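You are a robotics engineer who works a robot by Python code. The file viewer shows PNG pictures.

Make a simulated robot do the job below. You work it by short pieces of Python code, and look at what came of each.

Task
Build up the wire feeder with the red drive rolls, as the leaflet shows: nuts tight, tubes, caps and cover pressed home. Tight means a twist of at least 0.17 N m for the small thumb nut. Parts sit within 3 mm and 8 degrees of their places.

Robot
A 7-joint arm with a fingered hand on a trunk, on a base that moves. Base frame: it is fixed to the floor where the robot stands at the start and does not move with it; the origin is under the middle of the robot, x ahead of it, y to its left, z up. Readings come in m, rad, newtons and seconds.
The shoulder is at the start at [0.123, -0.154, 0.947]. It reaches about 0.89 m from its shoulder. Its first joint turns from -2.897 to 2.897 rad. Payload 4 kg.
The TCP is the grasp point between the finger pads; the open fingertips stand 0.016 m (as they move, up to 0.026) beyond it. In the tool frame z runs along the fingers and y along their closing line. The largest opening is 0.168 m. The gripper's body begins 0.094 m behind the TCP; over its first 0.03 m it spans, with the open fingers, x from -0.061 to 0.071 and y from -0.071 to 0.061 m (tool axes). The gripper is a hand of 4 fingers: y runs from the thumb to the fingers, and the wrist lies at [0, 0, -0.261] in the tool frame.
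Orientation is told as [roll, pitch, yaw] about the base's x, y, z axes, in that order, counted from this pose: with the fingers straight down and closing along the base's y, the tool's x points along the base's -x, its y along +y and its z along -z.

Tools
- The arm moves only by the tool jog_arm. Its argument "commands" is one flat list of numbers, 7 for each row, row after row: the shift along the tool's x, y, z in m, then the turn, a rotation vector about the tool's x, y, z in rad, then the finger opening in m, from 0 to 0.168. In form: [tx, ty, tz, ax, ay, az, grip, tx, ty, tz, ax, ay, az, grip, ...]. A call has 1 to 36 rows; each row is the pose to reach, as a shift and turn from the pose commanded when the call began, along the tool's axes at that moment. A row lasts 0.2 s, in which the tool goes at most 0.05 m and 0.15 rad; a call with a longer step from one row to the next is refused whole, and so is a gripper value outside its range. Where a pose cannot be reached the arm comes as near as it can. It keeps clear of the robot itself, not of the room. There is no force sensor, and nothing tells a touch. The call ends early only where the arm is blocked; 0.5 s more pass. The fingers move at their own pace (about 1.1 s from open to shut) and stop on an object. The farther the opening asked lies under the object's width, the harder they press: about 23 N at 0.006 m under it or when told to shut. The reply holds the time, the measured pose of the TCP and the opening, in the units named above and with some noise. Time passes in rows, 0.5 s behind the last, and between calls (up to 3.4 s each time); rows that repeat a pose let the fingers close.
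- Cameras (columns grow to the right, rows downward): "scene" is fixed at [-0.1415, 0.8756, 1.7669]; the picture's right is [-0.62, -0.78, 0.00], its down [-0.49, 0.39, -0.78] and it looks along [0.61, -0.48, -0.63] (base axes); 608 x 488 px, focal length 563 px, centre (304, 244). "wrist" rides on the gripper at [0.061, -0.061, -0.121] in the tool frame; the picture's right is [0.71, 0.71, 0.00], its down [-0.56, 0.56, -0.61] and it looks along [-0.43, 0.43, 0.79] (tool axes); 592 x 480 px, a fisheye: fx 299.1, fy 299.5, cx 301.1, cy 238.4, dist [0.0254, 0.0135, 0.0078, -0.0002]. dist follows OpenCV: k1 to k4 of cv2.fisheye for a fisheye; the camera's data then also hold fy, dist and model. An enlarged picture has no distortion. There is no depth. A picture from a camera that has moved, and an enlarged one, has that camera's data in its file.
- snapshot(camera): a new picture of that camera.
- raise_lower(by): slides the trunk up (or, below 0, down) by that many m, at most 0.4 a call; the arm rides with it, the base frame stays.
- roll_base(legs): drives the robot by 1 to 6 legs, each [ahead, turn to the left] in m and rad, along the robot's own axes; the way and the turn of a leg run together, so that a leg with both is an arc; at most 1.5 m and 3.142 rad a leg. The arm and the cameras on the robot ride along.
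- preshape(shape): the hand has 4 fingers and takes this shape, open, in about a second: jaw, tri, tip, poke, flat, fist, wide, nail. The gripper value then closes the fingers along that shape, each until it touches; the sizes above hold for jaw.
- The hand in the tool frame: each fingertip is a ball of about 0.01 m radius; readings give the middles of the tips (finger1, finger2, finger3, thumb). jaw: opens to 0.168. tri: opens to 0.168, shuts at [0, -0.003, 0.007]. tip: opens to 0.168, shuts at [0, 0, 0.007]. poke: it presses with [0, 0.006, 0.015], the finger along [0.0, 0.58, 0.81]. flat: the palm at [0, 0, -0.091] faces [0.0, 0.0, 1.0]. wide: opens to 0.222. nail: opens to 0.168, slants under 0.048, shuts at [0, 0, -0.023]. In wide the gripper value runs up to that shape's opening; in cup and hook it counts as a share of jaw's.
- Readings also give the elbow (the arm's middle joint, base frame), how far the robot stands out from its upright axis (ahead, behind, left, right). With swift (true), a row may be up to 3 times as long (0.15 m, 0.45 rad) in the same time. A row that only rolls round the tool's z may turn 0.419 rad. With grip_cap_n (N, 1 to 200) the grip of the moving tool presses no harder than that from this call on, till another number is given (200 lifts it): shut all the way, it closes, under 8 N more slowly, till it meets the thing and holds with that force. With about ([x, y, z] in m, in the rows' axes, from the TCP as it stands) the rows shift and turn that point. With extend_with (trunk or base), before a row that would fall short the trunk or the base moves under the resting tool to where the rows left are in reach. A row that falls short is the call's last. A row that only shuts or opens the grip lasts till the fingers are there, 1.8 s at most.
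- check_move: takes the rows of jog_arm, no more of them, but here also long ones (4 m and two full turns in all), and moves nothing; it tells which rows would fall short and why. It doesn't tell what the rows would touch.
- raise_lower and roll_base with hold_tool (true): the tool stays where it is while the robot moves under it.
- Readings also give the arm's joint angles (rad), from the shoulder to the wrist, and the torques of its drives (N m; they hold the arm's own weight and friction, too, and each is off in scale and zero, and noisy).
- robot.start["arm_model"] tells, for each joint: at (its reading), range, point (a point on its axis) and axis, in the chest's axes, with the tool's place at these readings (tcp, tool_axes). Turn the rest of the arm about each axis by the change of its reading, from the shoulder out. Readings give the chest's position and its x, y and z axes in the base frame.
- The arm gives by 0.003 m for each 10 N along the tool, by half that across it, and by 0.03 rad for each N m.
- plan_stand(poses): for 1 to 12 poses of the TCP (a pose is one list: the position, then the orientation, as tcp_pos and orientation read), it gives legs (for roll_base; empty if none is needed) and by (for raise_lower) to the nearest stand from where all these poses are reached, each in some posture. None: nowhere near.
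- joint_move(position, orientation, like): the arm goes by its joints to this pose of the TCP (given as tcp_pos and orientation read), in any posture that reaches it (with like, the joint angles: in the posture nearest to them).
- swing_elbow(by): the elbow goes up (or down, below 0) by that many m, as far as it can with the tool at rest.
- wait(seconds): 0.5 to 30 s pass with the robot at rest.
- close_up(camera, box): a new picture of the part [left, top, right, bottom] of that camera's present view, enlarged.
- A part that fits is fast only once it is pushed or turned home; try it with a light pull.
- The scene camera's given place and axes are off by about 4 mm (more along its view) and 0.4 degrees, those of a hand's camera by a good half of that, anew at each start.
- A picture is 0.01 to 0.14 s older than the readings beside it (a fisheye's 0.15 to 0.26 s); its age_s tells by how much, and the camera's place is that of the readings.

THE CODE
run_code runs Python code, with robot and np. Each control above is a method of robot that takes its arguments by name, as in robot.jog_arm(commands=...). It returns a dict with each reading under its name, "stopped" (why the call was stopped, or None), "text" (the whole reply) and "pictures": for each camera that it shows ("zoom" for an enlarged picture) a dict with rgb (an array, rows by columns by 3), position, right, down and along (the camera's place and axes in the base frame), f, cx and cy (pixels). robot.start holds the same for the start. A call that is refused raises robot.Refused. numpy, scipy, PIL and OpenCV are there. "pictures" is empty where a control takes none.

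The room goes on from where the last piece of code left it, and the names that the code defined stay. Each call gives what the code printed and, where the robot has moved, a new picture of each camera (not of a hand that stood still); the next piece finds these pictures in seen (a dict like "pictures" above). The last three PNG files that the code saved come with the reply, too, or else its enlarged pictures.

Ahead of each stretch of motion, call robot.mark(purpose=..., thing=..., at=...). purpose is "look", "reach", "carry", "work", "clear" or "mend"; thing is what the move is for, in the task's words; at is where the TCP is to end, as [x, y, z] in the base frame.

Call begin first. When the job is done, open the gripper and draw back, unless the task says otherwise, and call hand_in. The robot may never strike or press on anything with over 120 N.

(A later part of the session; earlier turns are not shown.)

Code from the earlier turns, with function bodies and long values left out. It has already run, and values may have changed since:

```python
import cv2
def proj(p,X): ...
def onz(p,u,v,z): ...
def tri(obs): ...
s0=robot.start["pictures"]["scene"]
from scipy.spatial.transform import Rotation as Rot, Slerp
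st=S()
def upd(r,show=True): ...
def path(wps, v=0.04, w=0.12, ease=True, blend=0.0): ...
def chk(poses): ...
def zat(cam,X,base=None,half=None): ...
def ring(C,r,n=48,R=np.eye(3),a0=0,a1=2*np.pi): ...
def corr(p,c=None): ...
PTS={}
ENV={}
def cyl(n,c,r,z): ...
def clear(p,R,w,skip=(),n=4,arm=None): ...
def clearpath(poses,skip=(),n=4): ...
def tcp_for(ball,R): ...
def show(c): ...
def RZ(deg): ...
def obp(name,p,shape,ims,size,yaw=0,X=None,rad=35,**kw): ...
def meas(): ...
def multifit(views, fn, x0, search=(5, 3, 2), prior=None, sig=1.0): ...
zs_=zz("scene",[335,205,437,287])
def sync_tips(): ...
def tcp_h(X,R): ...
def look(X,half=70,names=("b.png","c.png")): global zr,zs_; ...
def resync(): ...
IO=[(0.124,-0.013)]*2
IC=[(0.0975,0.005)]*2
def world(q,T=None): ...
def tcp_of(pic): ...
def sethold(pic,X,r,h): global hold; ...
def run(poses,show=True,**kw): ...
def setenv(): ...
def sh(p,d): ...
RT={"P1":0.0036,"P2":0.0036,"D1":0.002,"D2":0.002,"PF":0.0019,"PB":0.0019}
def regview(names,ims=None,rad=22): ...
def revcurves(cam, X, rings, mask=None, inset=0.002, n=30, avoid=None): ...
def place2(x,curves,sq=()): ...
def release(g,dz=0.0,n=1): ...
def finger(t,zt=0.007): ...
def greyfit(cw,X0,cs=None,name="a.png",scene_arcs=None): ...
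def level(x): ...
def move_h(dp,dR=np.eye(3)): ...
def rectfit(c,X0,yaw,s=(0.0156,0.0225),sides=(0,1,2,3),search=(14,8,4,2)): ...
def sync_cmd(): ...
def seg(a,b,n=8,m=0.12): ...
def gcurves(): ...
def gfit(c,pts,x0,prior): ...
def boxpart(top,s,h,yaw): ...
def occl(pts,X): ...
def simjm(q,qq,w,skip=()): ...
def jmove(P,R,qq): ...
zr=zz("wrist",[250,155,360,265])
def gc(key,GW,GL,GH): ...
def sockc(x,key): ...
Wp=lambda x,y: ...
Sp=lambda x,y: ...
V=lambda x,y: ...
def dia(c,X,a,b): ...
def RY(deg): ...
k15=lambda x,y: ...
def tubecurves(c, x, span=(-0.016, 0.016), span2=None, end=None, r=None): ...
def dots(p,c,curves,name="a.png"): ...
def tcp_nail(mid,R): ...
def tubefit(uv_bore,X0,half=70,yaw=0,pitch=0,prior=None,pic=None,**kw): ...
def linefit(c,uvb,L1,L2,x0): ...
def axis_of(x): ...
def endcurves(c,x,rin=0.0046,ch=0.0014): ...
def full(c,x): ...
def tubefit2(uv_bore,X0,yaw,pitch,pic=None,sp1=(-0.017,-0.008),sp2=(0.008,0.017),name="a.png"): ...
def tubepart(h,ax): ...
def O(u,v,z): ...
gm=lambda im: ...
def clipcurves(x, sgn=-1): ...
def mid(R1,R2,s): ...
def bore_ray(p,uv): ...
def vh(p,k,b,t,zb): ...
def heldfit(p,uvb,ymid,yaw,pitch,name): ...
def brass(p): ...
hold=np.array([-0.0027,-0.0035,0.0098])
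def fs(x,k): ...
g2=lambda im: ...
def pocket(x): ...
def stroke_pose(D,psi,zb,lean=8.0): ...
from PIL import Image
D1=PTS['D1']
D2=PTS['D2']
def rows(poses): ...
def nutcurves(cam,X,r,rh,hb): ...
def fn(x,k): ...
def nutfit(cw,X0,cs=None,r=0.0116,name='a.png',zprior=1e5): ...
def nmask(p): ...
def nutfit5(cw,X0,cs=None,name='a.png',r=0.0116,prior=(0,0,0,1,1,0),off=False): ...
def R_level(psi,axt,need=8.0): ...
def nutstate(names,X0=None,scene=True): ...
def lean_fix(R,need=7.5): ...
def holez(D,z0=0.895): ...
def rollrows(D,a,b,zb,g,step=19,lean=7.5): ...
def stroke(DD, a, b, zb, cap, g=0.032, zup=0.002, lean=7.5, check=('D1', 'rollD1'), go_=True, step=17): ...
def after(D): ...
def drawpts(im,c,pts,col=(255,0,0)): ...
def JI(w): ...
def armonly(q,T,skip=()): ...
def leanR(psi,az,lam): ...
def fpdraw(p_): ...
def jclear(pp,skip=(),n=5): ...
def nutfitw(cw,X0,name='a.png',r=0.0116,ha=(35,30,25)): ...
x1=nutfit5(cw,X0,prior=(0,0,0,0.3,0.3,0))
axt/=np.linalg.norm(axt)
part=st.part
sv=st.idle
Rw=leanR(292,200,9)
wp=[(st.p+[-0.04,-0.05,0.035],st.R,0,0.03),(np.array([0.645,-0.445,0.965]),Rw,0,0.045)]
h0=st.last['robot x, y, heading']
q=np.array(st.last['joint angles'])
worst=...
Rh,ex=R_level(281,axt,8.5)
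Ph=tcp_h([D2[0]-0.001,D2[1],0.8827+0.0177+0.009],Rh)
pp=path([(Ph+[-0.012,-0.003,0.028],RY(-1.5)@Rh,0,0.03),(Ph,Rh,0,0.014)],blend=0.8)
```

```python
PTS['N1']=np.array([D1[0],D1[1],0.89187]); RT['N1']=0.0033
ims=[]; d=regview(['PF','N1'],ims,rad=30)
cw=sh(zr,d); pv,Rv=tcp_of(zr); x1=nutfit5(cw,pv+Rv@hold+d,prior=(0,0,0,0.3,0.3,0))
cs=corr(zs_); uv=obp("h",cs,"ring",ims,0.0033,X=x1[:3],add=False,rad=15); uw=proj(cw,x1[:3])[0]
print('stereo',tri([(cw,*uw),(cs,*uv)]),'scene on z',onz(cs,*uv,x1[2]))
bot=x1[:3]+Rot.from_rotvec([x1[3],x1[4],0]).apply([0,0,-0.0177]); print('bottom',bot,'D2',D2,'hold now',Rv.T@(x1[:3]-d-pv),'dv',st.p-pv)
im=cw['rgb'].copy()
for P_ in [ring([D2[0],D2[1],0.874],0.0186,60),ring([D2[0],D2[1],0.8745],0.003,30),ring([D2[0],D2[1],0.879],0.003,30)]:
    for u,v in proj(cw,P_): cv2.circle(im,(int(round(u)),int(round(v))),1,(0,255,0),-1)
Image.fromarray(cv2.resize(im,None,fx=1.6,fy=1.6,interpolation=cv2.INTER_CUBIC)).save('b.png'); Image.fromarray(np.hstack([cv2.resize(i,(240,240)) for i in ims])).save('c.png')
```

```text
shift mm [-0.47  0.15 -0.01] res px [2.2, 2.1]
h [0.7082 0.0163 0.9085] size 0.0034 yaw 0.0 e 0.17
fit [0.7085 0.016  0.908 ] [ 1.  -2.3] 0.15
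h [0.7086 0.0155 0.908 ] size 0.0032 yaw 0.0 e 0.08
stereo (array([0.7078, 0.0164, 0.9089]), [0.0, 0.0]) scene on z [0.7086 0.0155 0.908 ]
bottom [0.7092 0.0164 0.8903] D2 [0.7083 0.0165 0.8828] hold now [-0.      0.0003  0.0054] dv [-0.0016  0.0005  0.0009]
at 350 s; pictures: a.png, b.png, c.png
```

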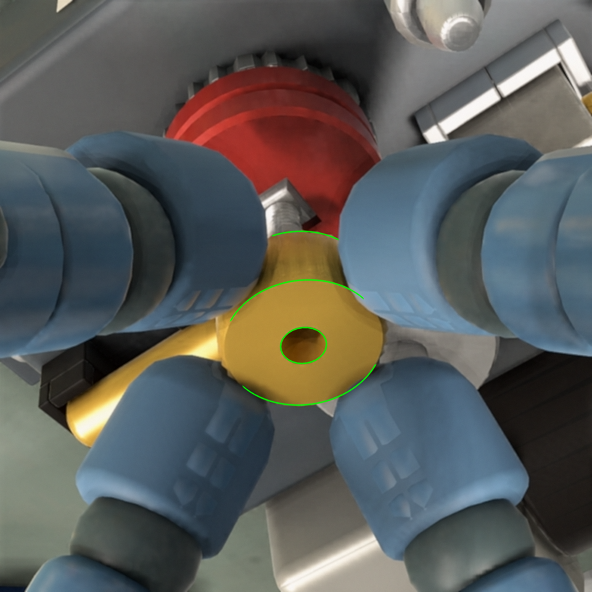

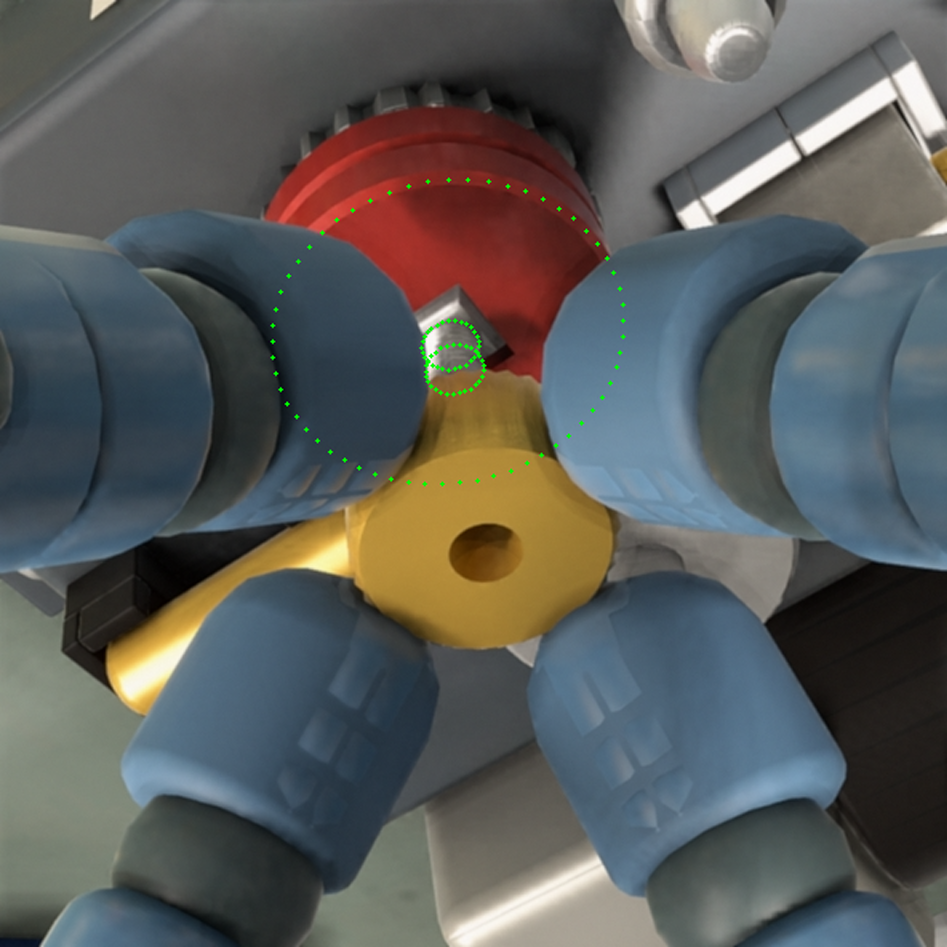

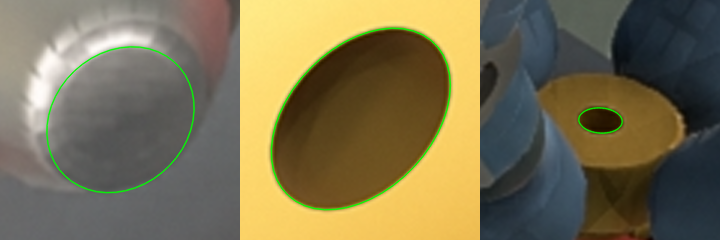

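```python
sethold(zr,x1[:3]-d,0.012,0.0177)
B=st.p+st.R@hold+[0.0007,0,-0.0177]; dR=RY(0.7)@RZ(-1.5); R=dR@st.R; P=B+dR@(st.p-B)+[-0.0007,0,0]
pp=[(P+[0,0,-dz],R,0) for dz in (0.002,0.005,0.0075,0.0095,0.0115,0.0135,0.0148)]
jclear(pp,skip=('D2','rollD2'))
r=run(pp); sync_tips(); look([D2[0],D2[1],0.889],70)
x1,d=nutstate(['PF','N1']); holez(D2,0.896)
```

```text
hold [-0.      0.0003  0.0054]
7 rows; end q [ 1.26  0.21  0.09  1.95 -0.04  0.96 -0.03] [(4.4, 'postF', 'idle1', 6), (4.7, 'pinF', 'idle1', 6), (6.4, 'P2', 'f2', 6), (7.9, 'shelf', 'wrist', 0), (9.9, 'guide', 'idle1', 6)]
stopped None | tcp [0.7065 0.0157 0.8989] rpy [0.145, 0.008, -1.407] w 0.0313 | err mm [ 0.7 -0.5 -0.5] rot [-0.004 -0.005 -0.004]
  q [1.257, 0.206, 0.094, 1.948, -0.028, 0.955, -0.03] tau [0.55, -0.41, -7.9, -5.91, 0.01, 0.51, -0.01] elbow [0.4, -0.0259, 1.256] chest [0.1828, -0.1424, 0.9968]
  tips [[0.0208, 0.0002, 0.0049], [0.0002, 0.0205, 0.005], [-0.0197, 0.0005, 0.0039], [-0.0005, -0.0196, 0.0041]]
shift mm [0.06 0.21 0.41] res px [1.8, 1.7]
h [0.7101 0.0159 0.8933] size 0.0034 yaw 0.0 e 0.03
fit [0.7094 0.0163 0.8943] [-0.3  0.2] 0.16
bottom [0.7093 0.0162 0.8766] in hand [0.     0.0019 0.0046] dv [-0.001   0.0006  0.0012] dv reg [-0.001   0.0004  0.0008]
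nut top z 0.89598 side px 0.17 e 0.23
at 352 s; pictures: scene, wrist, b.png, c.png, a.png
```

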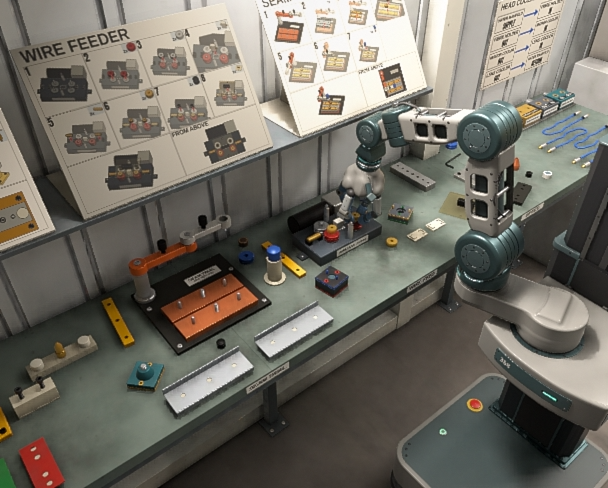

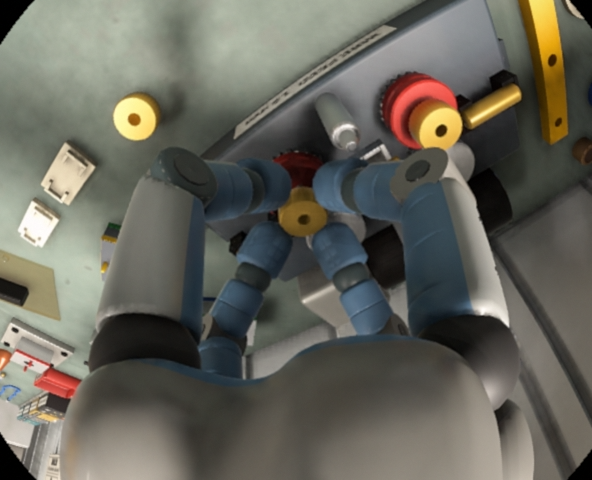

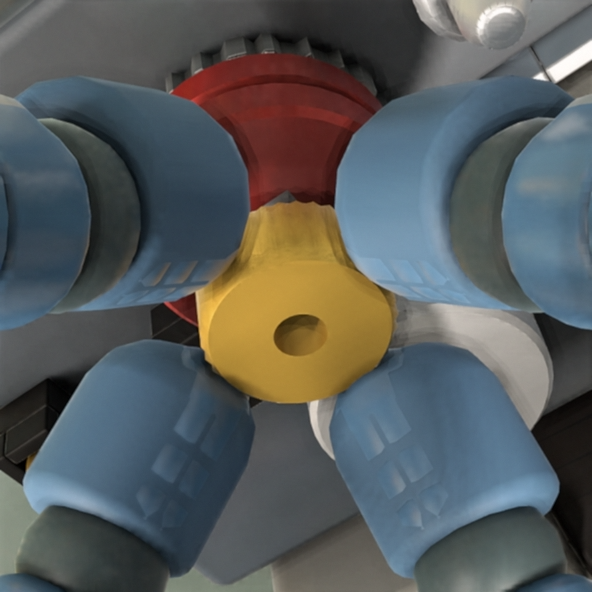

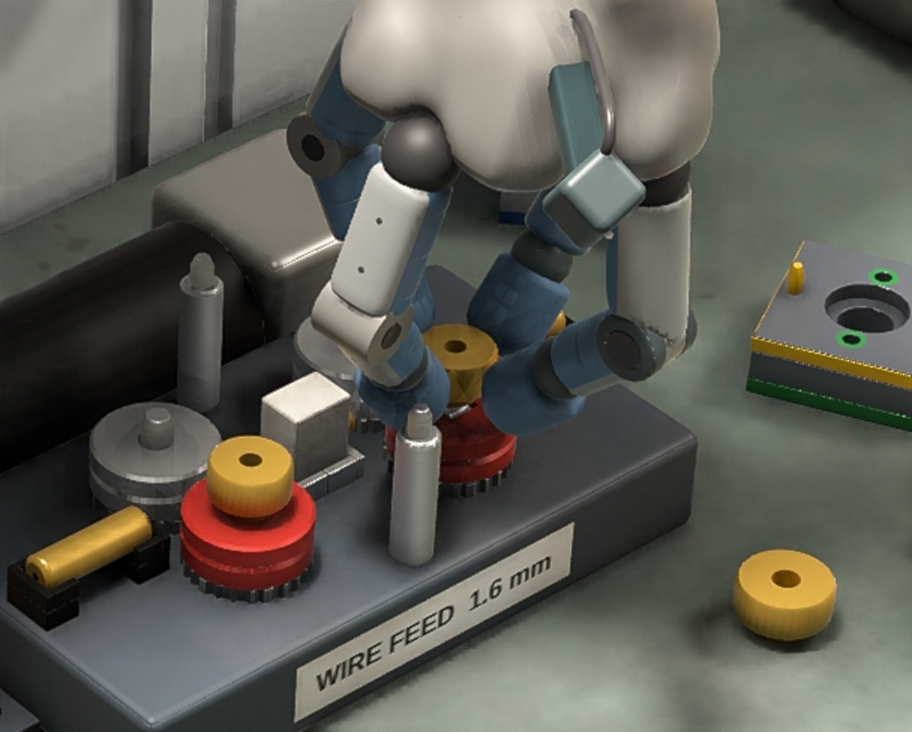

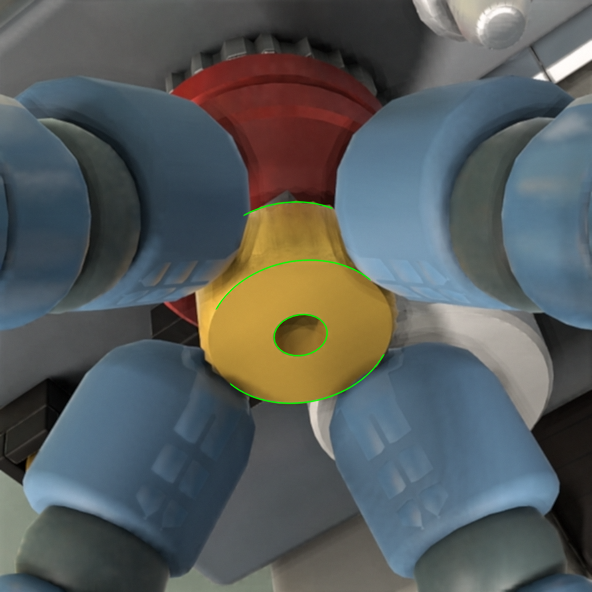

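```python
R0_=st.R.copy(); ball0=st.p+st.R[:,2]*0.007; print(ball0)
pp=[]
for i,a in enumerate([3,10,18,26,34,40,43]):
    R=lean_fix(RZ(-a)@R0_); s=min(1,(i+1)/3)
    b=ball0*(1-s)+np.array([D2[0]-0.0008,D2[1],ball0[2]+0.0003])*s
    pp.append((tcp_for(b,R),R,0))
st.part=None; jclear(pp,skip=('D2','rollD2'))
robot.mark(purpose="work",thing="small thumb nut",at=[float(x) for x in pp[-1][0]])
r=run(pp,grip_cap_n=8); sync_tips(); look([D2[0],D2[1],0.889],70)
try: holez(D2,0.896)
except Exception as e: print(e)
cyl('nut2',D2[:2],0.0122,(0.884,0.896))
sv=st.idle
for az,lam in ((205,8.4),(215,9.3),(225,10.7)):
    for zb in (0.8915,0.8895):
        o=[]
        for ps in list(range(226,246,3))+list(range(250,370,10))+list(range(370,390,3)):
            R=leanR(ps,az,lam); st.idle=IC; a=clear(tcp_for([D2[0],D2[1],zb],R),R,0.021,skip=('D2','rollD2','nut2','shelf','leaf0'),n=1)[0]
            st.idle=IO; b=clear(tcp_for([D2[0],D2[1],zb+0.002],R),R,0.031,skip=('D2','rollD2','nut2','shelf','leaf0'),n=1)[0]
            if min(a[0],b[0])<4: o.append('%d:%.0f%s/%.0f%s'%(ps,a[0],a[1],b[0],b[1]))
        print(az,zb,' '.join(o))
st.idle=sv
```

```text
[0.7067 0.0164 0.8924]
7 rows; end q [1.12 0.29 0.14 1.89 0.16 0.99 0.61] [(1.7, 'guide', 'idle1', 4), (4.5, 'postF', 'thumb', 6), (5.2, 'pinF', 'thumb', 6), (5.4, 'shelf', 'wrist', 5), (5.7, 'P2', 'f2', 1)]
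stopped None | tcp [0.707  0.0173 0.8991] rpy [0.145, 0.013, -2.155] w 0.0293 | err mm [ 0.4  0.3 -0.6] rot [-0.002  0.003 -0.001]
  q [1.11, 0.302, 0.147, 1.883, 0.162, 0.99, 0.606] tau [0.58, 0.31, -9.77, -6.9, 0.38, -0.31, 0.03] elbow [0.4056, 0.0029, 1.2526] chest [0.1828, -0.1424, 0.9968]
  tips [[0.0199, -0.0008, 0.0054], [0.0002, 0.0205, 0.005], [-0.019, -0.0004, 0.0059], [0.0001, -0.0187, 0.0043]]
nut top z 0.89590 side px 2.11 e 0.40
205 0.8915 226:2pinF/-2postF 229:3postF/-1postF 232:4postF/1postF 235:5postF/2postF 238:6postF/4postF 270:-1nut1/4P2 280:2nut1/5P2 330:4guide/5guide 340:3guide/4guide 350:4guide/5guide 370:6postF/4postF 373:4pinF/2postF 376:3pinF/1postF 379:1pinF/-0postF 382:-0pinF/-2pinF 385:-1pinF/-3pinF 388:-2pinF/-4pinF
205 0.8895 226:1pinF/-2postF 229:2pinF/-1postF 232:4postF/1postF 235:5postF/2postF 238:6postF/4postF 260:3nut1/2P2 270:-3nut1/2P2 280:1nut1/3P2 320:4guide/4guide 330:2guide/3guide 340:1guide/2guide 350:2guide/3guide 370:5pinF/3postF 373:3pinF/2postF 376:2pinF/0postF 379:-0pinF/-1pinF 382:-2pinF/-3pinF 385:-3pinF/-4pinF 388:-3pinF/-5pinF
215 0.8915 226:2postF/-1postF 229:3postF/-0postF 232:4postF/1postF 235:5postF/2postF 238:6postF/4postF 270:1nut1/4P2 280:3nut1/5P2 340:4guide/5guide 373:5postF/3postF 376:4pinF/1postF 379:2pinF/0postF 382:1pinF/-1pinF 385:0pinF/-2pinF 388:-0pinF/-3pinF
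215 0.8895 226:2pinF/-2postF 229:3postF/-0postF 232:4postF/1postF 235:5postF/2postF 238:6postF/4postF 260:3P2/2P2 270:-0nut1/2P2 280:2nut1/3P2 330:2guide/3guide 340:2guide/3guide 350:3guide/4guide 370:6pinF/4postF 373:4pinF/2postF 376:2pinF/1postF 379:1pinF/-1pinF 382:-0pinF/-2pinF 385:-2pinF/-3pinF 388:-2pinF/-4pinF
225 0.8915 226:3postF/-1postF 229:4postF/0postF 232:4postF/2postF 235:6postF/3postF 260:4P2/4P2 270:4P2/4P2 373:5postF/3postF 376:4pinF/2postF 379:3pinF/1postF 382:2pinF/-0postF 385:1pinF/-1postF 388:1pinF/-2pinF
225 0.8895 226:3postF/-1postF 229:4postF/-0postF 232:4postF/1postF 235:6postF/3postF 260:3P2/2P2 270:3nut1/2P2 280:4P2/3P2 330:3guide/4guide 340:3guide/4guide 350:4guide/5guide 370:6postF/4postF 373:5pinF/2postF 376:3pinF/1postF 379:2pinF/-0postF 382:1pinF/-1pinF 385:-0pinF/-2pinF 388:-1pinF/-3pinF
at 354 s; pictures: scene, wrist, b.png, c.png
```

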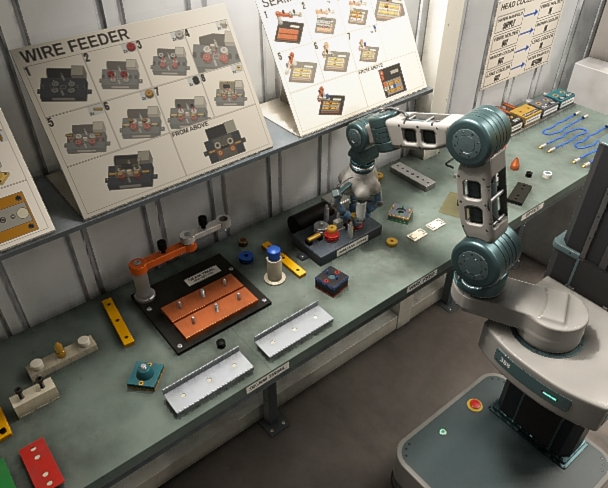

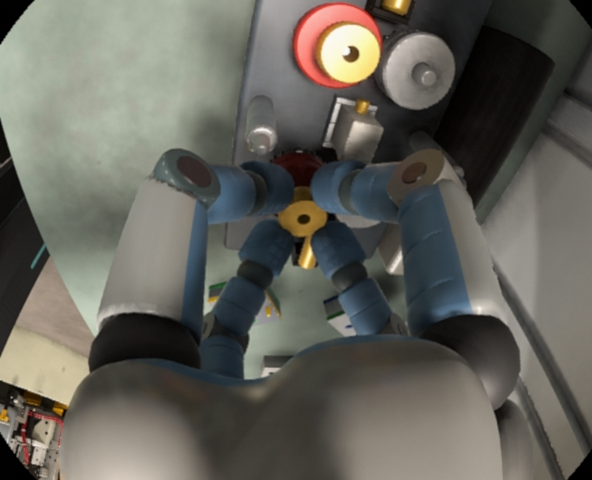

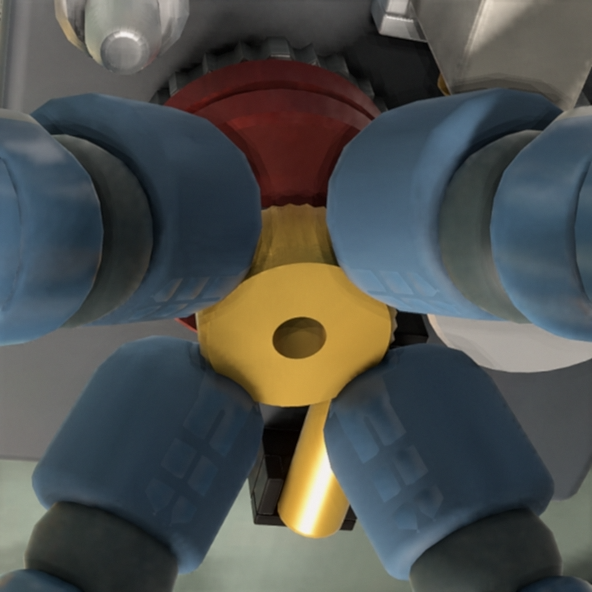

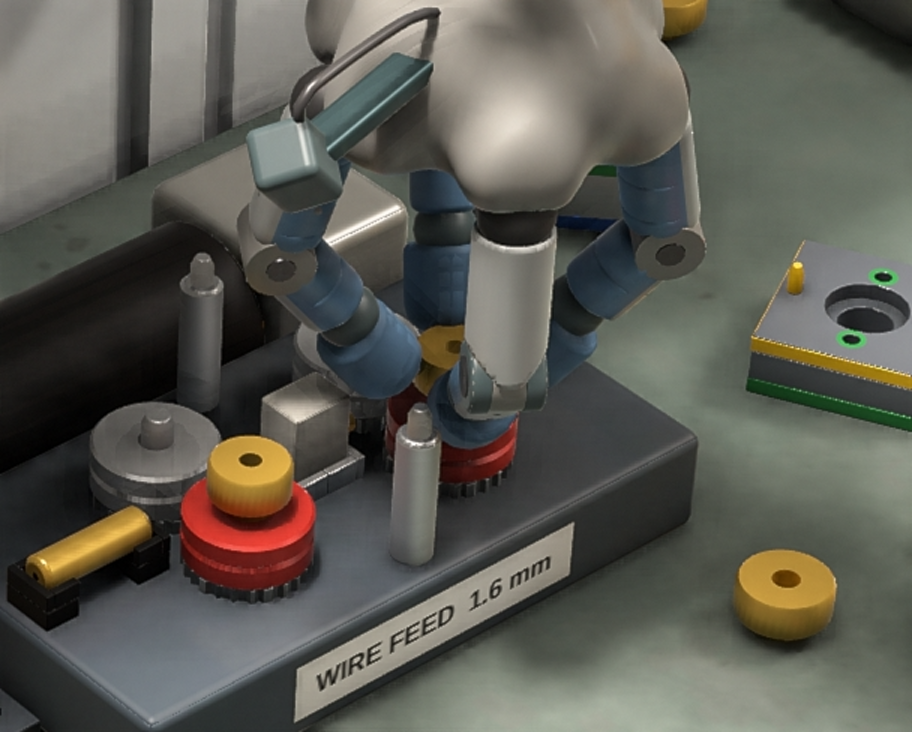

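```python
def spose(D,psi,zb,az=220,lam=9.9):
    R=leanR(psi,az,lam); return tcp_for([D[0],D[1],zb],R),R
st.held=0
pu,Ru=spose([D2[0]-0.012,D2[1]-0.004],262,0.94,215,11)
g_=st.g; st.g=0.031; pp=[(st.p+[0,0,0.001],st.R,0.031)]+path([(st.p+[-0.001,0,0.02],RY(-0.6)@st.R,0.033,0.014),(pu,Ru,0.04,0.02)],w=0.145,blend=0.7); st.g=g_
jclear(pp,skip=('D2','rollD2','nut2'))
st.idle=IO; print('open',show(clear(pu,Ru,0.168)),'| jaw',end=' '); st.idle=JI(0.168); print(show(clear(pu,Ru,0.168)))
r=run(pp)
r=robot.preshape(shape="tip"); upd(r); st.g=0.168; sync_tips(); holez(D2,0.896)
```

```text
7 rows; end q [ 1.26  0.32 -0.01  1.91 -0.24  1.08  0.35] [(2.0, 'guide', 'idle1', 0), (2.2, 'postF', 'thumb', 0), (4.9, 'pinF', 'thumb', 0), (5.4, 'shelf', 'wrist', 0), (8.8, 'leaf0', 'wrist', 0)]
open shelf/j7 22.1 leaf0/j7 24.6 leaf1/wrist 42.9 pinB/f2 60.9 | jaw shelf/j7 22.1 leaf0/j7 24.6 leaf1/wrist 42.9 nut1/idle1 50.0
stopped None | tcp [0.6946 0.0123 0.9467] rpy [0.142, 0.127, -1.704] w 0.0392 | err mm [-0.7  0.5 -0.2] rot [-0.004 -0.    -0.003]
  q [1.251, 0.326, -0.009, 1.906, -0.227, 1.075, 0.344] tau [0.99, -0.43, -7.81, -7.81, -0.12, -0.21, -0.06] elbow [0.3719, -0.0331, 1.2623] chest [0.1828, -0.1424, 0.9968]
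  tips [[0.0296, 0.0003, 0.0059], [0.0002, 0.0298, 0.0066], [-0.0288, -0.0003, 0.0076], [-0.0009, -0.029, 0.007]]
stopped None | tcp [0.6949 0.0119 0.9467] rpy [0.144, 0.127, -1.702] w 0.168 | err mm [-0.4  0.1 -0.2] rot [-0.004 -0.002 -0.001]
  q [1.251, 0.326, -0.009, 1.906, -0.227, 1.075, 0.342] tau [0.39, -0.42, -8.0, -7.68, -0.11, -0.25, -0.05] elbow [0.3719, -0.0331, 1.2623] chest [0.1827, -0.1424, 0.9968]
  tips [[0.1199, -0.0002, -0.0091], [-0.0002, 0.0918, 0.0074], [-0.1212, -0.0002, -0.0106], [-0.0009, -0.0934, 0.0074]]
nut top z 0.89585 side px 0.13 e 0.23
at 357 s; pictures: scene, wrist, 939_zoom.png, 940_zoom.png, 941_zoom.png
```

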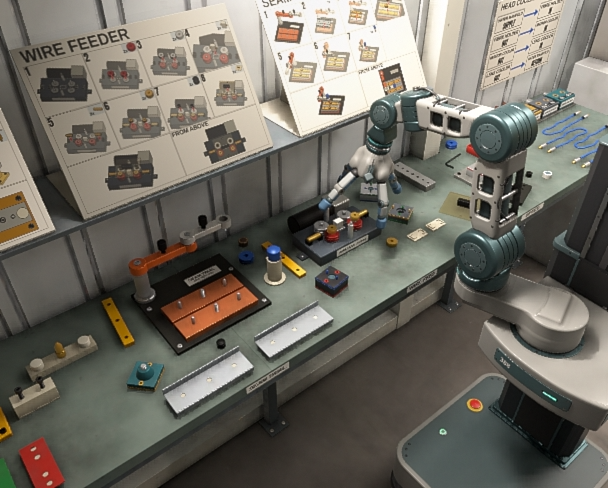

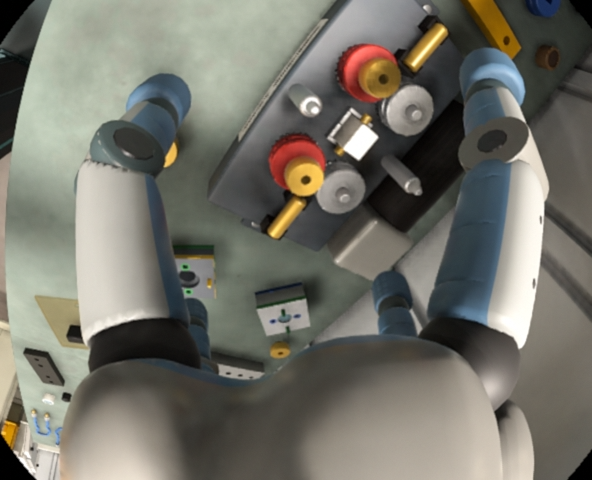

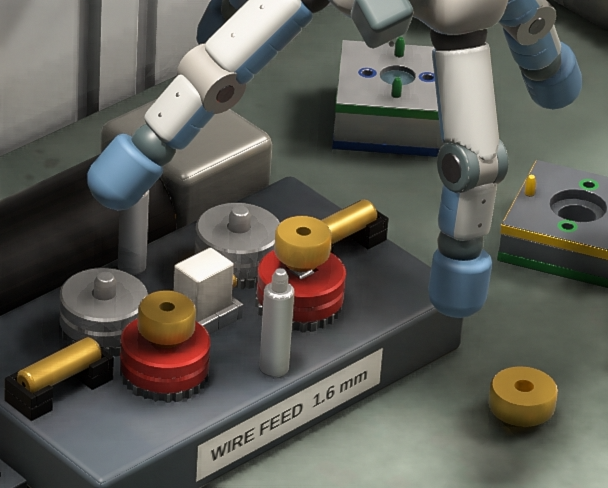

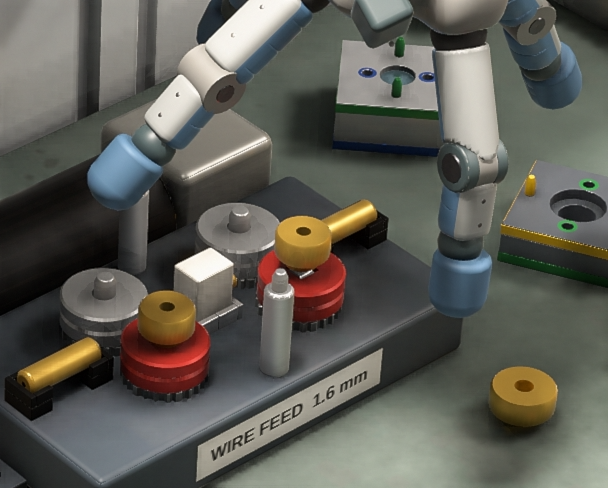

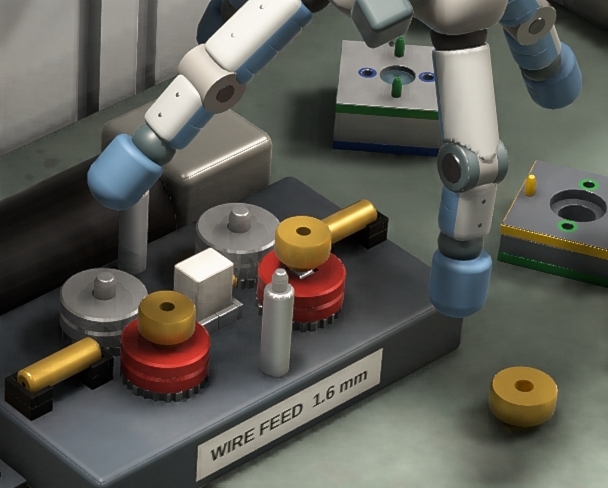

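```python
DE=np.array([D2[0]-0.0008,D2[1]]); SK2=('D2','rollD2','nut2')
def roll2(a,b,zb,g,step):
    n=int(np.ceil(abs(b-a)/step)); inc=np.ones(n+1); inc[0]=inc[-1]=0.5; s=np.cumsum(inc)/inc.sum()
    return [spose(DE,a+(b-a)*t,zb)+(g,) for t in s]
def twopart(back,fwd,cap,go_=True,skip=SK2):
    st.held=0; st.idle=IO; c1=clearpath(back,skip=skip,n=3)
    sv=(st.p,st.R,st.g); st.p,st.R,st.g=back[-1]; st.held=0.021; st.idle=IC; c2=clearpath(fwd,skip=skip,n=3); st.p,st.R,st.g=sv
    print(c1,c2,len(back),len(fwd))
    if go_ and min(c1[0][0],c2[0][0])>0: r=run(back+fwd,grip_cap_n=cap); sync_tips(); return r
zb=0.8916
back=path([spose([DE[0]-0.004,DE[1]],322,0.928)+(0.032,0.02),spose(DE,358,0.905)+(0.032,0.012),spose(DE,372,zb)+(0.031,0.008)],w=0.145,blend=0.5)
back=[(p,R,0.032 if i<len(back)-1 else 0.031) for i,(p,R,g) in enumerate(back)]
fwd=[spose(DE,372,zb)+(0.0,)]+roll2(372,234,zb,0.0,18)
if chk(back+fwd): r=twopart(back,fwd,12)
look([D2[0],D2[1],0.889],70)
```

```text
25 rows: every row is in reach
fingertips at the last pose, as now bent (base frame): [[0.775, 0.11, 0.928], [0.782, -0.038, 0.896], [0.636, -0.082, 0.888], [0.633, 0.071, 0.888]]
[(2.0, 'postF', 'f2', 14), (3.2, 'pinF', 'f2', 14), (5.8, 'shelf', 'wrist', 12)] [(2.7, 'nut1', 'idle1', 7), (4.4, 'guide', 'f2', 3), (4.8, 'P2', 'f2', 7)] 15 10
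stopped None | tcp [0.7086 0.014  0.898 ] rpy [0.046, 0.17, -2.202] w 0.0198 | err mm [ 2.  -1.7 -0.5] rot [-0.    -0.004 -0.007]
  q [1.19, 0.4, 0.115, 1.936, -0.192, 0.946, 0.782] tau [-0.94, -0.47, -10.22, -7.53, -0.55, -0.17, 0.01] elbow [0.4024, -0.0208, 1.254] chest [0.183, -0.1426, 0.997]
  tips [[0.0981, 0.0002, 0.0046], [0.0, 0.0197, 0.0058], [-0.0972, -0.0003, 0.0056], [-0.0006, -0.0194, 0.0066]]
at 363 s; pictures: scene, wrist, b.png, c.png
```

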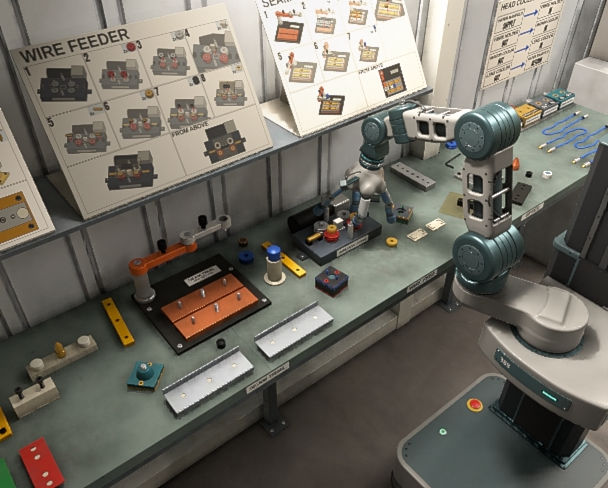

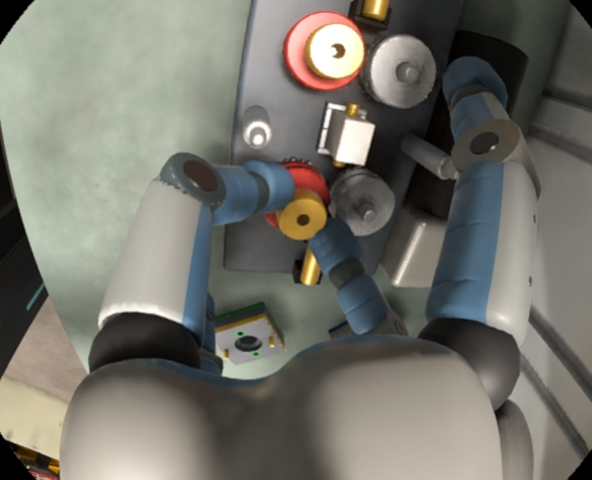

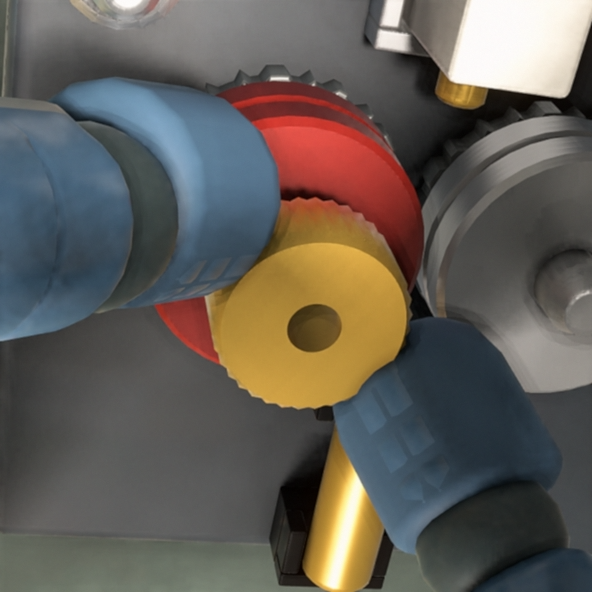

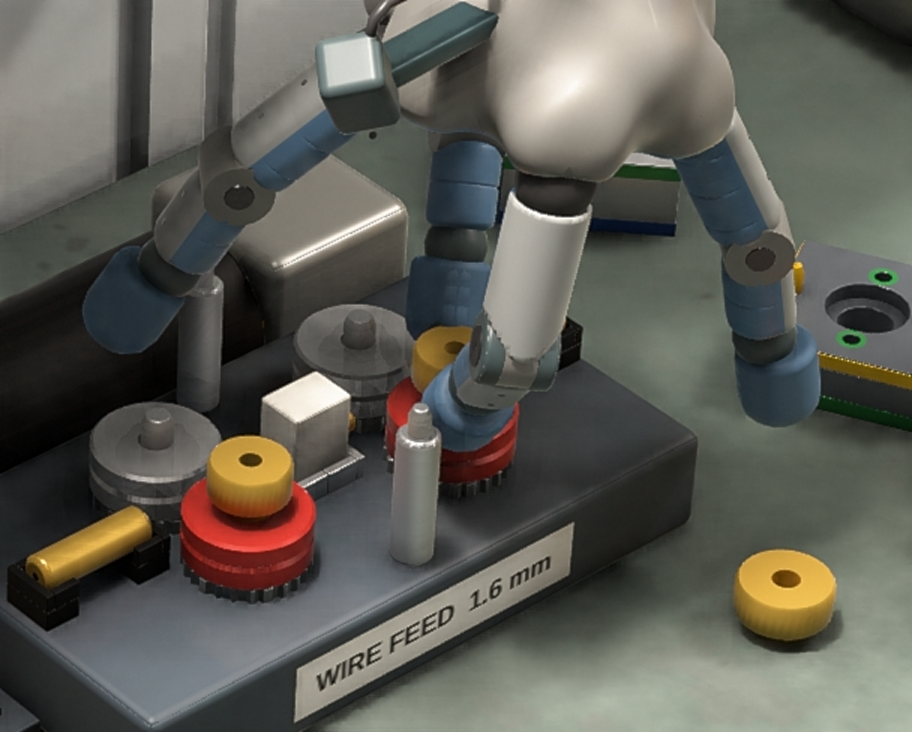

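```python
H2=[]
def rimz(z0):
    o=[]
    for i in range(3):
        c=corr(zat('scene',[D2[0],D2[1],0.889],corr(s0))); az=np.arctan2(*(c['position']-D2)[[1,0]])
        cur=[ring([D2[0],D2[1],0],0.0119,20,a0=az+np.radians(175),a1=az+np.radians(235)),ring([D2[0],D2[1],0],0.0033,14,a0=az+np.radians(180),a1=az+np.radians(350))]
        x,e=multifit([(c,0,1)],lambda x,k:[q+[0,0,x[0]] for q in cur],[z0],search=(3,2),sig=1.0); o.append((x[0],e))
    dots(c,c,[q+[0,0,x[0]] for q in cur],'a.png')
    o=np.mean(o,0); H2.append(o[0]); return o
print(rimz(0.8955))
def stroke2(zb,cap,a=372,b=234,zup=0.002,frm=234,step=18):
    back=[(st.p,st.R,0.031),spose(DE,frm+8,zb+zup)+(0.031,)]+roll2(frm+8,a-6,zb+zup,0.031,23)[:-1]+[spose(DE,a-6,zb+zup)+(0.031,),spose(DE,a,zb)+(0.031,)]
    fwd=[spose(DE,a,zb)+(0.0,)]+roll2(a,b,zb,0.0,step)
    return twopart(back,fwd,cap)
def loop2(n,cap):
    for k in range(n):
        r=stroke2(max(0.8893,H2[-1]-0.0043),cap)
        if r is None: break
        z,e=rimz(H2[-1]-0.0003); dz=(H2[-2]-z)*1e3; print('>>> top %.5f drop %.2f e %.2f tau7 %.2f'%(z,dz,e,r['joint torques'][6]))
        if dz<0.28 or abs(r['joint torques'][6])>0.11 or r['stopped']: break
loop2(3,12)
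```

```text
[0.8952 0.4686]
[(1.8, 'postF', 'f2', 9), (2.9, 'pinF', 'f2', 9), (3.5, 'P2', 'f2', 3)] [(2.0, 'nut1', 'idle1', 7), (3.7, 'guide', 'f2', 3), (4.3, 'P2', 'f2', 7)] 10 10
stopped None | tcp [0.7086 0.0145 0.8977] rpy [0.046, 0.171, -2.193] w 0.0214 | err mm [ 2.  -1.2 -0.1] rot [ 0.001 -0.005  0.002]
  q [1.197, 0.389, 0.115, 1.937, -0.194, 0.944, 0.777] tau [0.78, 0.46, -10.57, -7.44, 0.06, -0.14, 0.01] elbow [0.4034, -0.023, 1.253] chest [0.1828, -0.1423, 0.9969]
  tips [[0.0983, 0.0, 0.0034], [0.0001, 0.0199, 0.0062], [-0.0972, -0.0003, 0.0056], [0.0, -0.0191, 0.0052]]
>>> top 0.89484 drop 0.34 e 0.43 tau7 0.01
[(1.8, 'postF', 'f2', 9), (2.8, 'pinF', 'f2', 9), (3.2, 'P2', 'f2', 3)] [(1.7, 'nut1', 'idle1', 7), (3.4, 'guide', 'f2', 3), (4.1, 'P2', 'f2', 7)] 10 10
stopped None | tcp [0.7067 0.0159 0.8969] rpy [0.045, 0.167, -2.198] w 0.0207 | err mm [ 0.1  0.2 -0.5] rot [-0.002 -0.002 -0.003]
  q [1.171, 0.429, 0.124, 1.927, -0.197, 0.951, 0.771] tau [0.67, 0.46, -9.48, -5.91, 0.0, 0.66, 0.03] elbow [0.401, -0.0226, 1.2526] chest [0.1829, -0.1423, 0.9964]
  tips [[0.0987, -0.0002, 0.0041], [-0.0003, 0.0192, 0.0064], [-0.1077, 0.0004, 0.001], [0.0, -0.0191, 0.0052]]
>>> top 0.89440 drop 0.44 e 0.52 tau7 0.03
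[(1.7, 'postF', 'f2', 9), (2.7, 'pinF', 'f2', 9), (2.8, 'P2', 'f2', 3)] [(1.3, 'nut1', 'idle1', 7), (3.0, 'guide', 'f2', 3), (3.8, 'P2', 'f2', 7)] 10 10
stopped None | tcp [0.7068 0.0157 0.8968] rpy [0.046, 0.167, -2.197] w 0.0216 | err mm [ 0.2 -0.  -0.2] rot [-0.003 -0.003 -0.002]
  q [1.18, 0.414, 0.12, 1.929, -0.192, 0.949, 0.771] tau [-0.14, -0.87, -9.72, -7.39, -0.66, 0.12, 0.0] elbow [0.4035, -0.0202, 1.2545] chest [0.1829, -0.1425, 0.9963]
  tips [[0.0996, -0.0004, 0.0055], [-0.0003, 0.0192, 0.0064], [-0.0975, 0.0003, 0.0049], [0.0, -0.0191, 0.0052]]
>>> top 0.89401 drop 0.39 e 0.46 tau7 0.00
at 381 s; pictures: scene, wrist, a.png
```

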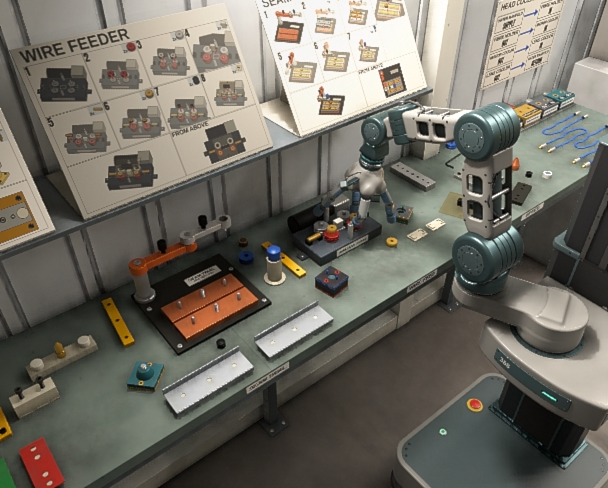

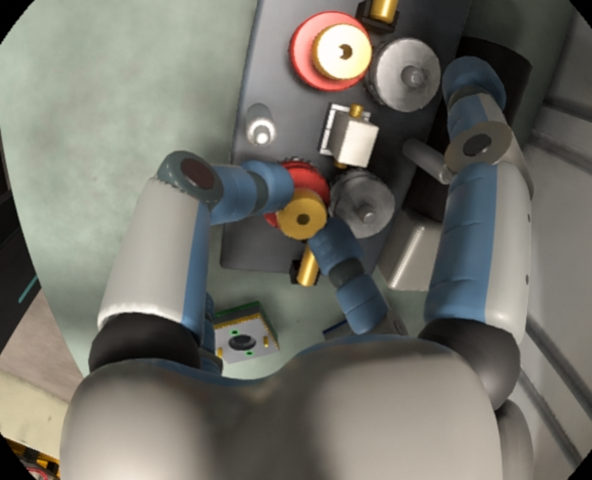

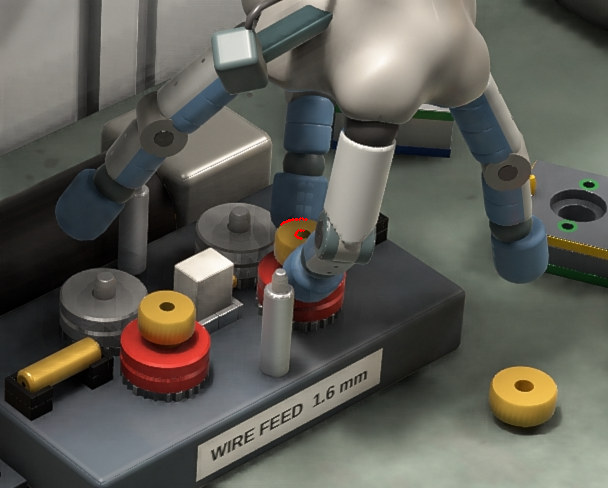

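```python
def loop2(n,cap,zmin=0.8896):
    for k in range(n):
        r=stroke2(max(zmin,H2[-1]-0.004),cap)
        if r is None: break
        z,e=rimz(H2[-1]-0.0003); dz=(H2[-2]-z)*1e3; print('>>> top %.5f drop %.2f e %.2f tau7 %.2f'%(z,dz,e,r['joint torques'][6]))
        if dz<0.26 or abs(r['joint torques'][6])>0.1 or r['stopped']: break
loop2(5,12)
```

```text
[(1.6, 'postF', 'f2', 9), (2.7, 'pinF', 'f2', 9), (2.8, 'P2', 'f2', 3)] [(1.3, 'nut1', 'idle1', 7), (3.0, 'guide', 'f2', 3), (3.7, 'P2', 'f2', 7)] 10 10
stopped None | tcp [0.7086 0.0158 0.8966] rpy [0.044, 0.168, -2.197] w 0.022 | err mm [ 2.   0.1 -0.3] rot [-0.001 -0.002 -0.002]
  q [1.192, 0.4, 0.12, 1.93, -0.194, 0.949, 0.777] tau [2.2, 0.99, -9.99, -7.15, 0.45, 0.59, 0.02] elbow [0.4016, -0.0236, 1.2567] chest [0.1831, -0.1421, 0.9966]
  tips [[0.097, 0.0005, 0.0045], [-0.0003, 0.0192, 0.0064], [-0.0977, -0.0008, 0.0051], [0.0, -0.0191, 0.0052]]
>>> top 0.89362 drop 0.38 e 0.73 tau7 0.02
[(1.6, 'postF', 'f2', 9), (2.4, 'P2', 'f2', 3), (2.6, 'pinF', 'f2', 9)] [(0.9, 'nut1', 'idle1', 7), (2.6, 'guide', 'f2', 3), (3.5, 'P2', 'f2', 7)] 10 10
stopped None | tcp [0.7082 0.0154 0.8961] rpy [0.046, 0.168, -2.198] w 0.0218 | err mm [ 1.6 -0.3 -0.4] rot [-0.002 -0.003 -0.003]
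  q [1.189, 0.4, 0.119, 1.937, -0.188, 0.942, 0.773] tau [0.37, 0.25, -9.9, -6.44, -0.01, 0.61, 0.05] elbow [0.4023, -0.0197, 1.2526] chest [0.1831, -0.1424, 0.9972]
  tips [[0.0983, -0.0007, 0.005], [-0.0003, 0.0192, 0.0064], [-0.0977, -0.0008, 0.0051], [0.0, -0.0191, 0.0052]]
>>> top 0.89333 drop 0.29 e 0.53 tau7 0.05
[(1.6, 'postF', 'f2', 9), (2.4, 'P2', 'f2', 3), (2.6, 'pinF', 'f2', 9)] [(0.9, 'nut1', 'idle1', 7), (2.6, 'guide', 'f2', 3), (3.5, 'P2', 'f2', 7)] 10 10
stopped None | tcp [0.709  0.0158 0.8961] rpy [0.045, 0.171, -2.199] w 0.0193 | err mm [ 2.4  0.1 -0.4] rot [ 0.001 -0.004 -0.004]
  q [1.169, 0.433, 0.124, 1.93, -0.197, 0.944, 0.77] tau [0.55, 0.5, -10.27, -6.59, 0.04, 0.5, 0.03] elbow [0.4028, -0.0166, 1.2526] chest [0.1831, -0.1423, 0.9965]
  tips [[0.0969, -0.0003, 0.0055], [-0.0003, 0.0184, 0.0066], [-0.0977, -0.0008, 0.0051], [0.0002, -0.0194, 0.0062]]
>>> top 0.89290 drop 0.43 e 0.46 tau7 0.03
[(1.6, 'postF', 'f2', 9), (2.4, 'P2', 'f2', 3), (2.6, 'pinF', 'f2', 9)] [(0.9, 'nut1', 'idle1', 7), (2.6, 'guide', 'f2', 3), (3.5, 'P2', 'f2', 7)] 10 10
stopped None | tcp [0.708  0.0154 0.8947] rpy [0.044, 0.169, -2.197] w 0.0207 | err mm [ 1.4 -0.3 -1.8] rot [ 0.    -0.002 -0.002]
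  q [1.178, 0.421, 0.122, 1.934, -0.197, 0.944, 0.771] tau [1.26, 0.85, -9.22, -6.7, 0.4, 0.04, 0.03] elbow [0.4025, -0.0194, 1.2526] chest [0.1828, -0.1422, 0.9969]
  tips [[0.0969, -0.0003, 0.0055], [0.0002, 0.0191, 0.0063], [-0.0966, 0.0006, 0.0049], [0.0004, -0.0192, 0.0071]]
>>> top 0.89253 drop 0.37 e 0.64 tau7 0.03
[(1.6, 'postF', 'f2', 9), (2.4, 'P2', 'f2', 3), (2.6, 'pinF', 'f2', 9)] [(0.9, 'nut1', 'idle1', 7), (2.6, 'guide', 'f2', 3), (3.5, 'P2', 'f2', 7)] 10 10
stopped None | tcp [0.708  0.0157 0.8946] rpy [0.045, 0.17, -2.2] w 0.0207 | err mm [ 1.4 -0.  -1.9] rot [ 0.    -0.004 -0.005]
  q [1.196, 0.391, 0.117, 1.939, -0.19, 0.941, 0.778] tau [0.78, 0.38, -10.56, -7.45, -0.01, 0.0, 0.04] elbow [0.4027, -0.0226, 1.2553] chest [0.1829, -0.1422, 0.9969]
  tips [[0.0975, 0.0004, 0.0049], [0.0002, 0.0191, 0.0063], [-0.0966, 0.0006, 0.0049], [0.0001, -0.0181, 0.0057]]
>>> top 0.89214 drop 0.39 e 0.66 tau7 0.04
at 411 s; pictures: scene, wrist, a.png
```

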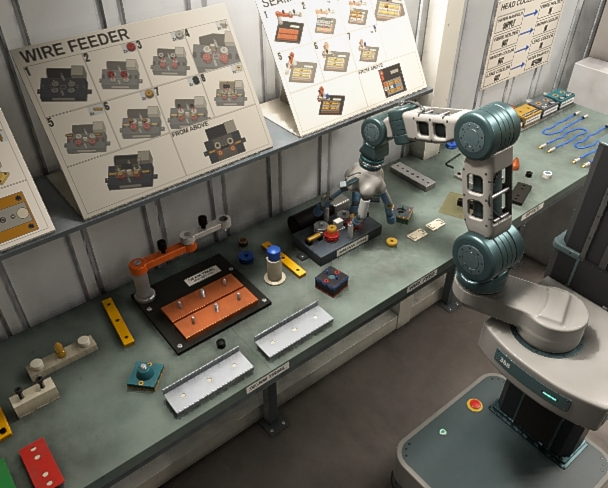

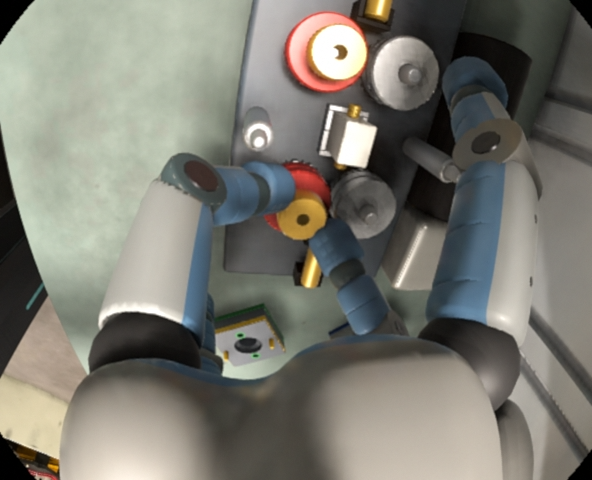

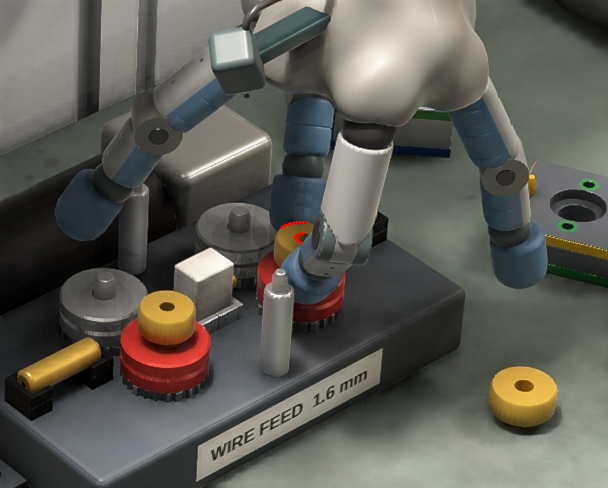

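```python
loop2(1,200); look([D2[0],D2[1],0.889],70)
```

```text
[(1.6, 'postF', 'f2', 9), (2.4, 'P2', 'f2', 3), (2.6, 'pinF', 'f2', 9)] [(0.9, 'nut1', 'idle1', 7), (2.6, 'guide', 'f2', 3), (3.5, 'P2', 'f2', 7)] 10 10
stopped None | tcp [0.7077 0.0155 0.8967] rpy [0.045, 0.168, -2.2] w 0.0219 | err mm [ 1.1 -0.2  0.2] rot [-0.001 -0.002 -0.005]
  q [1.169, 0.429, 0.126, 1.929, -0.194, 0.944, 0.77] tau [1.03, 0.69, -10.37, -7.22, 0.25, 0.04, 0.0] elbow [0.4019, -0.0181, 1.2549] chest [0.1829, -0.1421, 0.9969]
  tips [[0.0975, 0.0004, 0.0049], [0.0001, 0.0185, 0.0059], [-0.0974, 0.0, 0.0048], [0.0009, -0.0191, 0.0061]]
>>> top 0.89175 drop 0.40 e 0.67 tau7 0.00
at 416 s; pictures: scene, wrist, a.png, b.png, c.png
```

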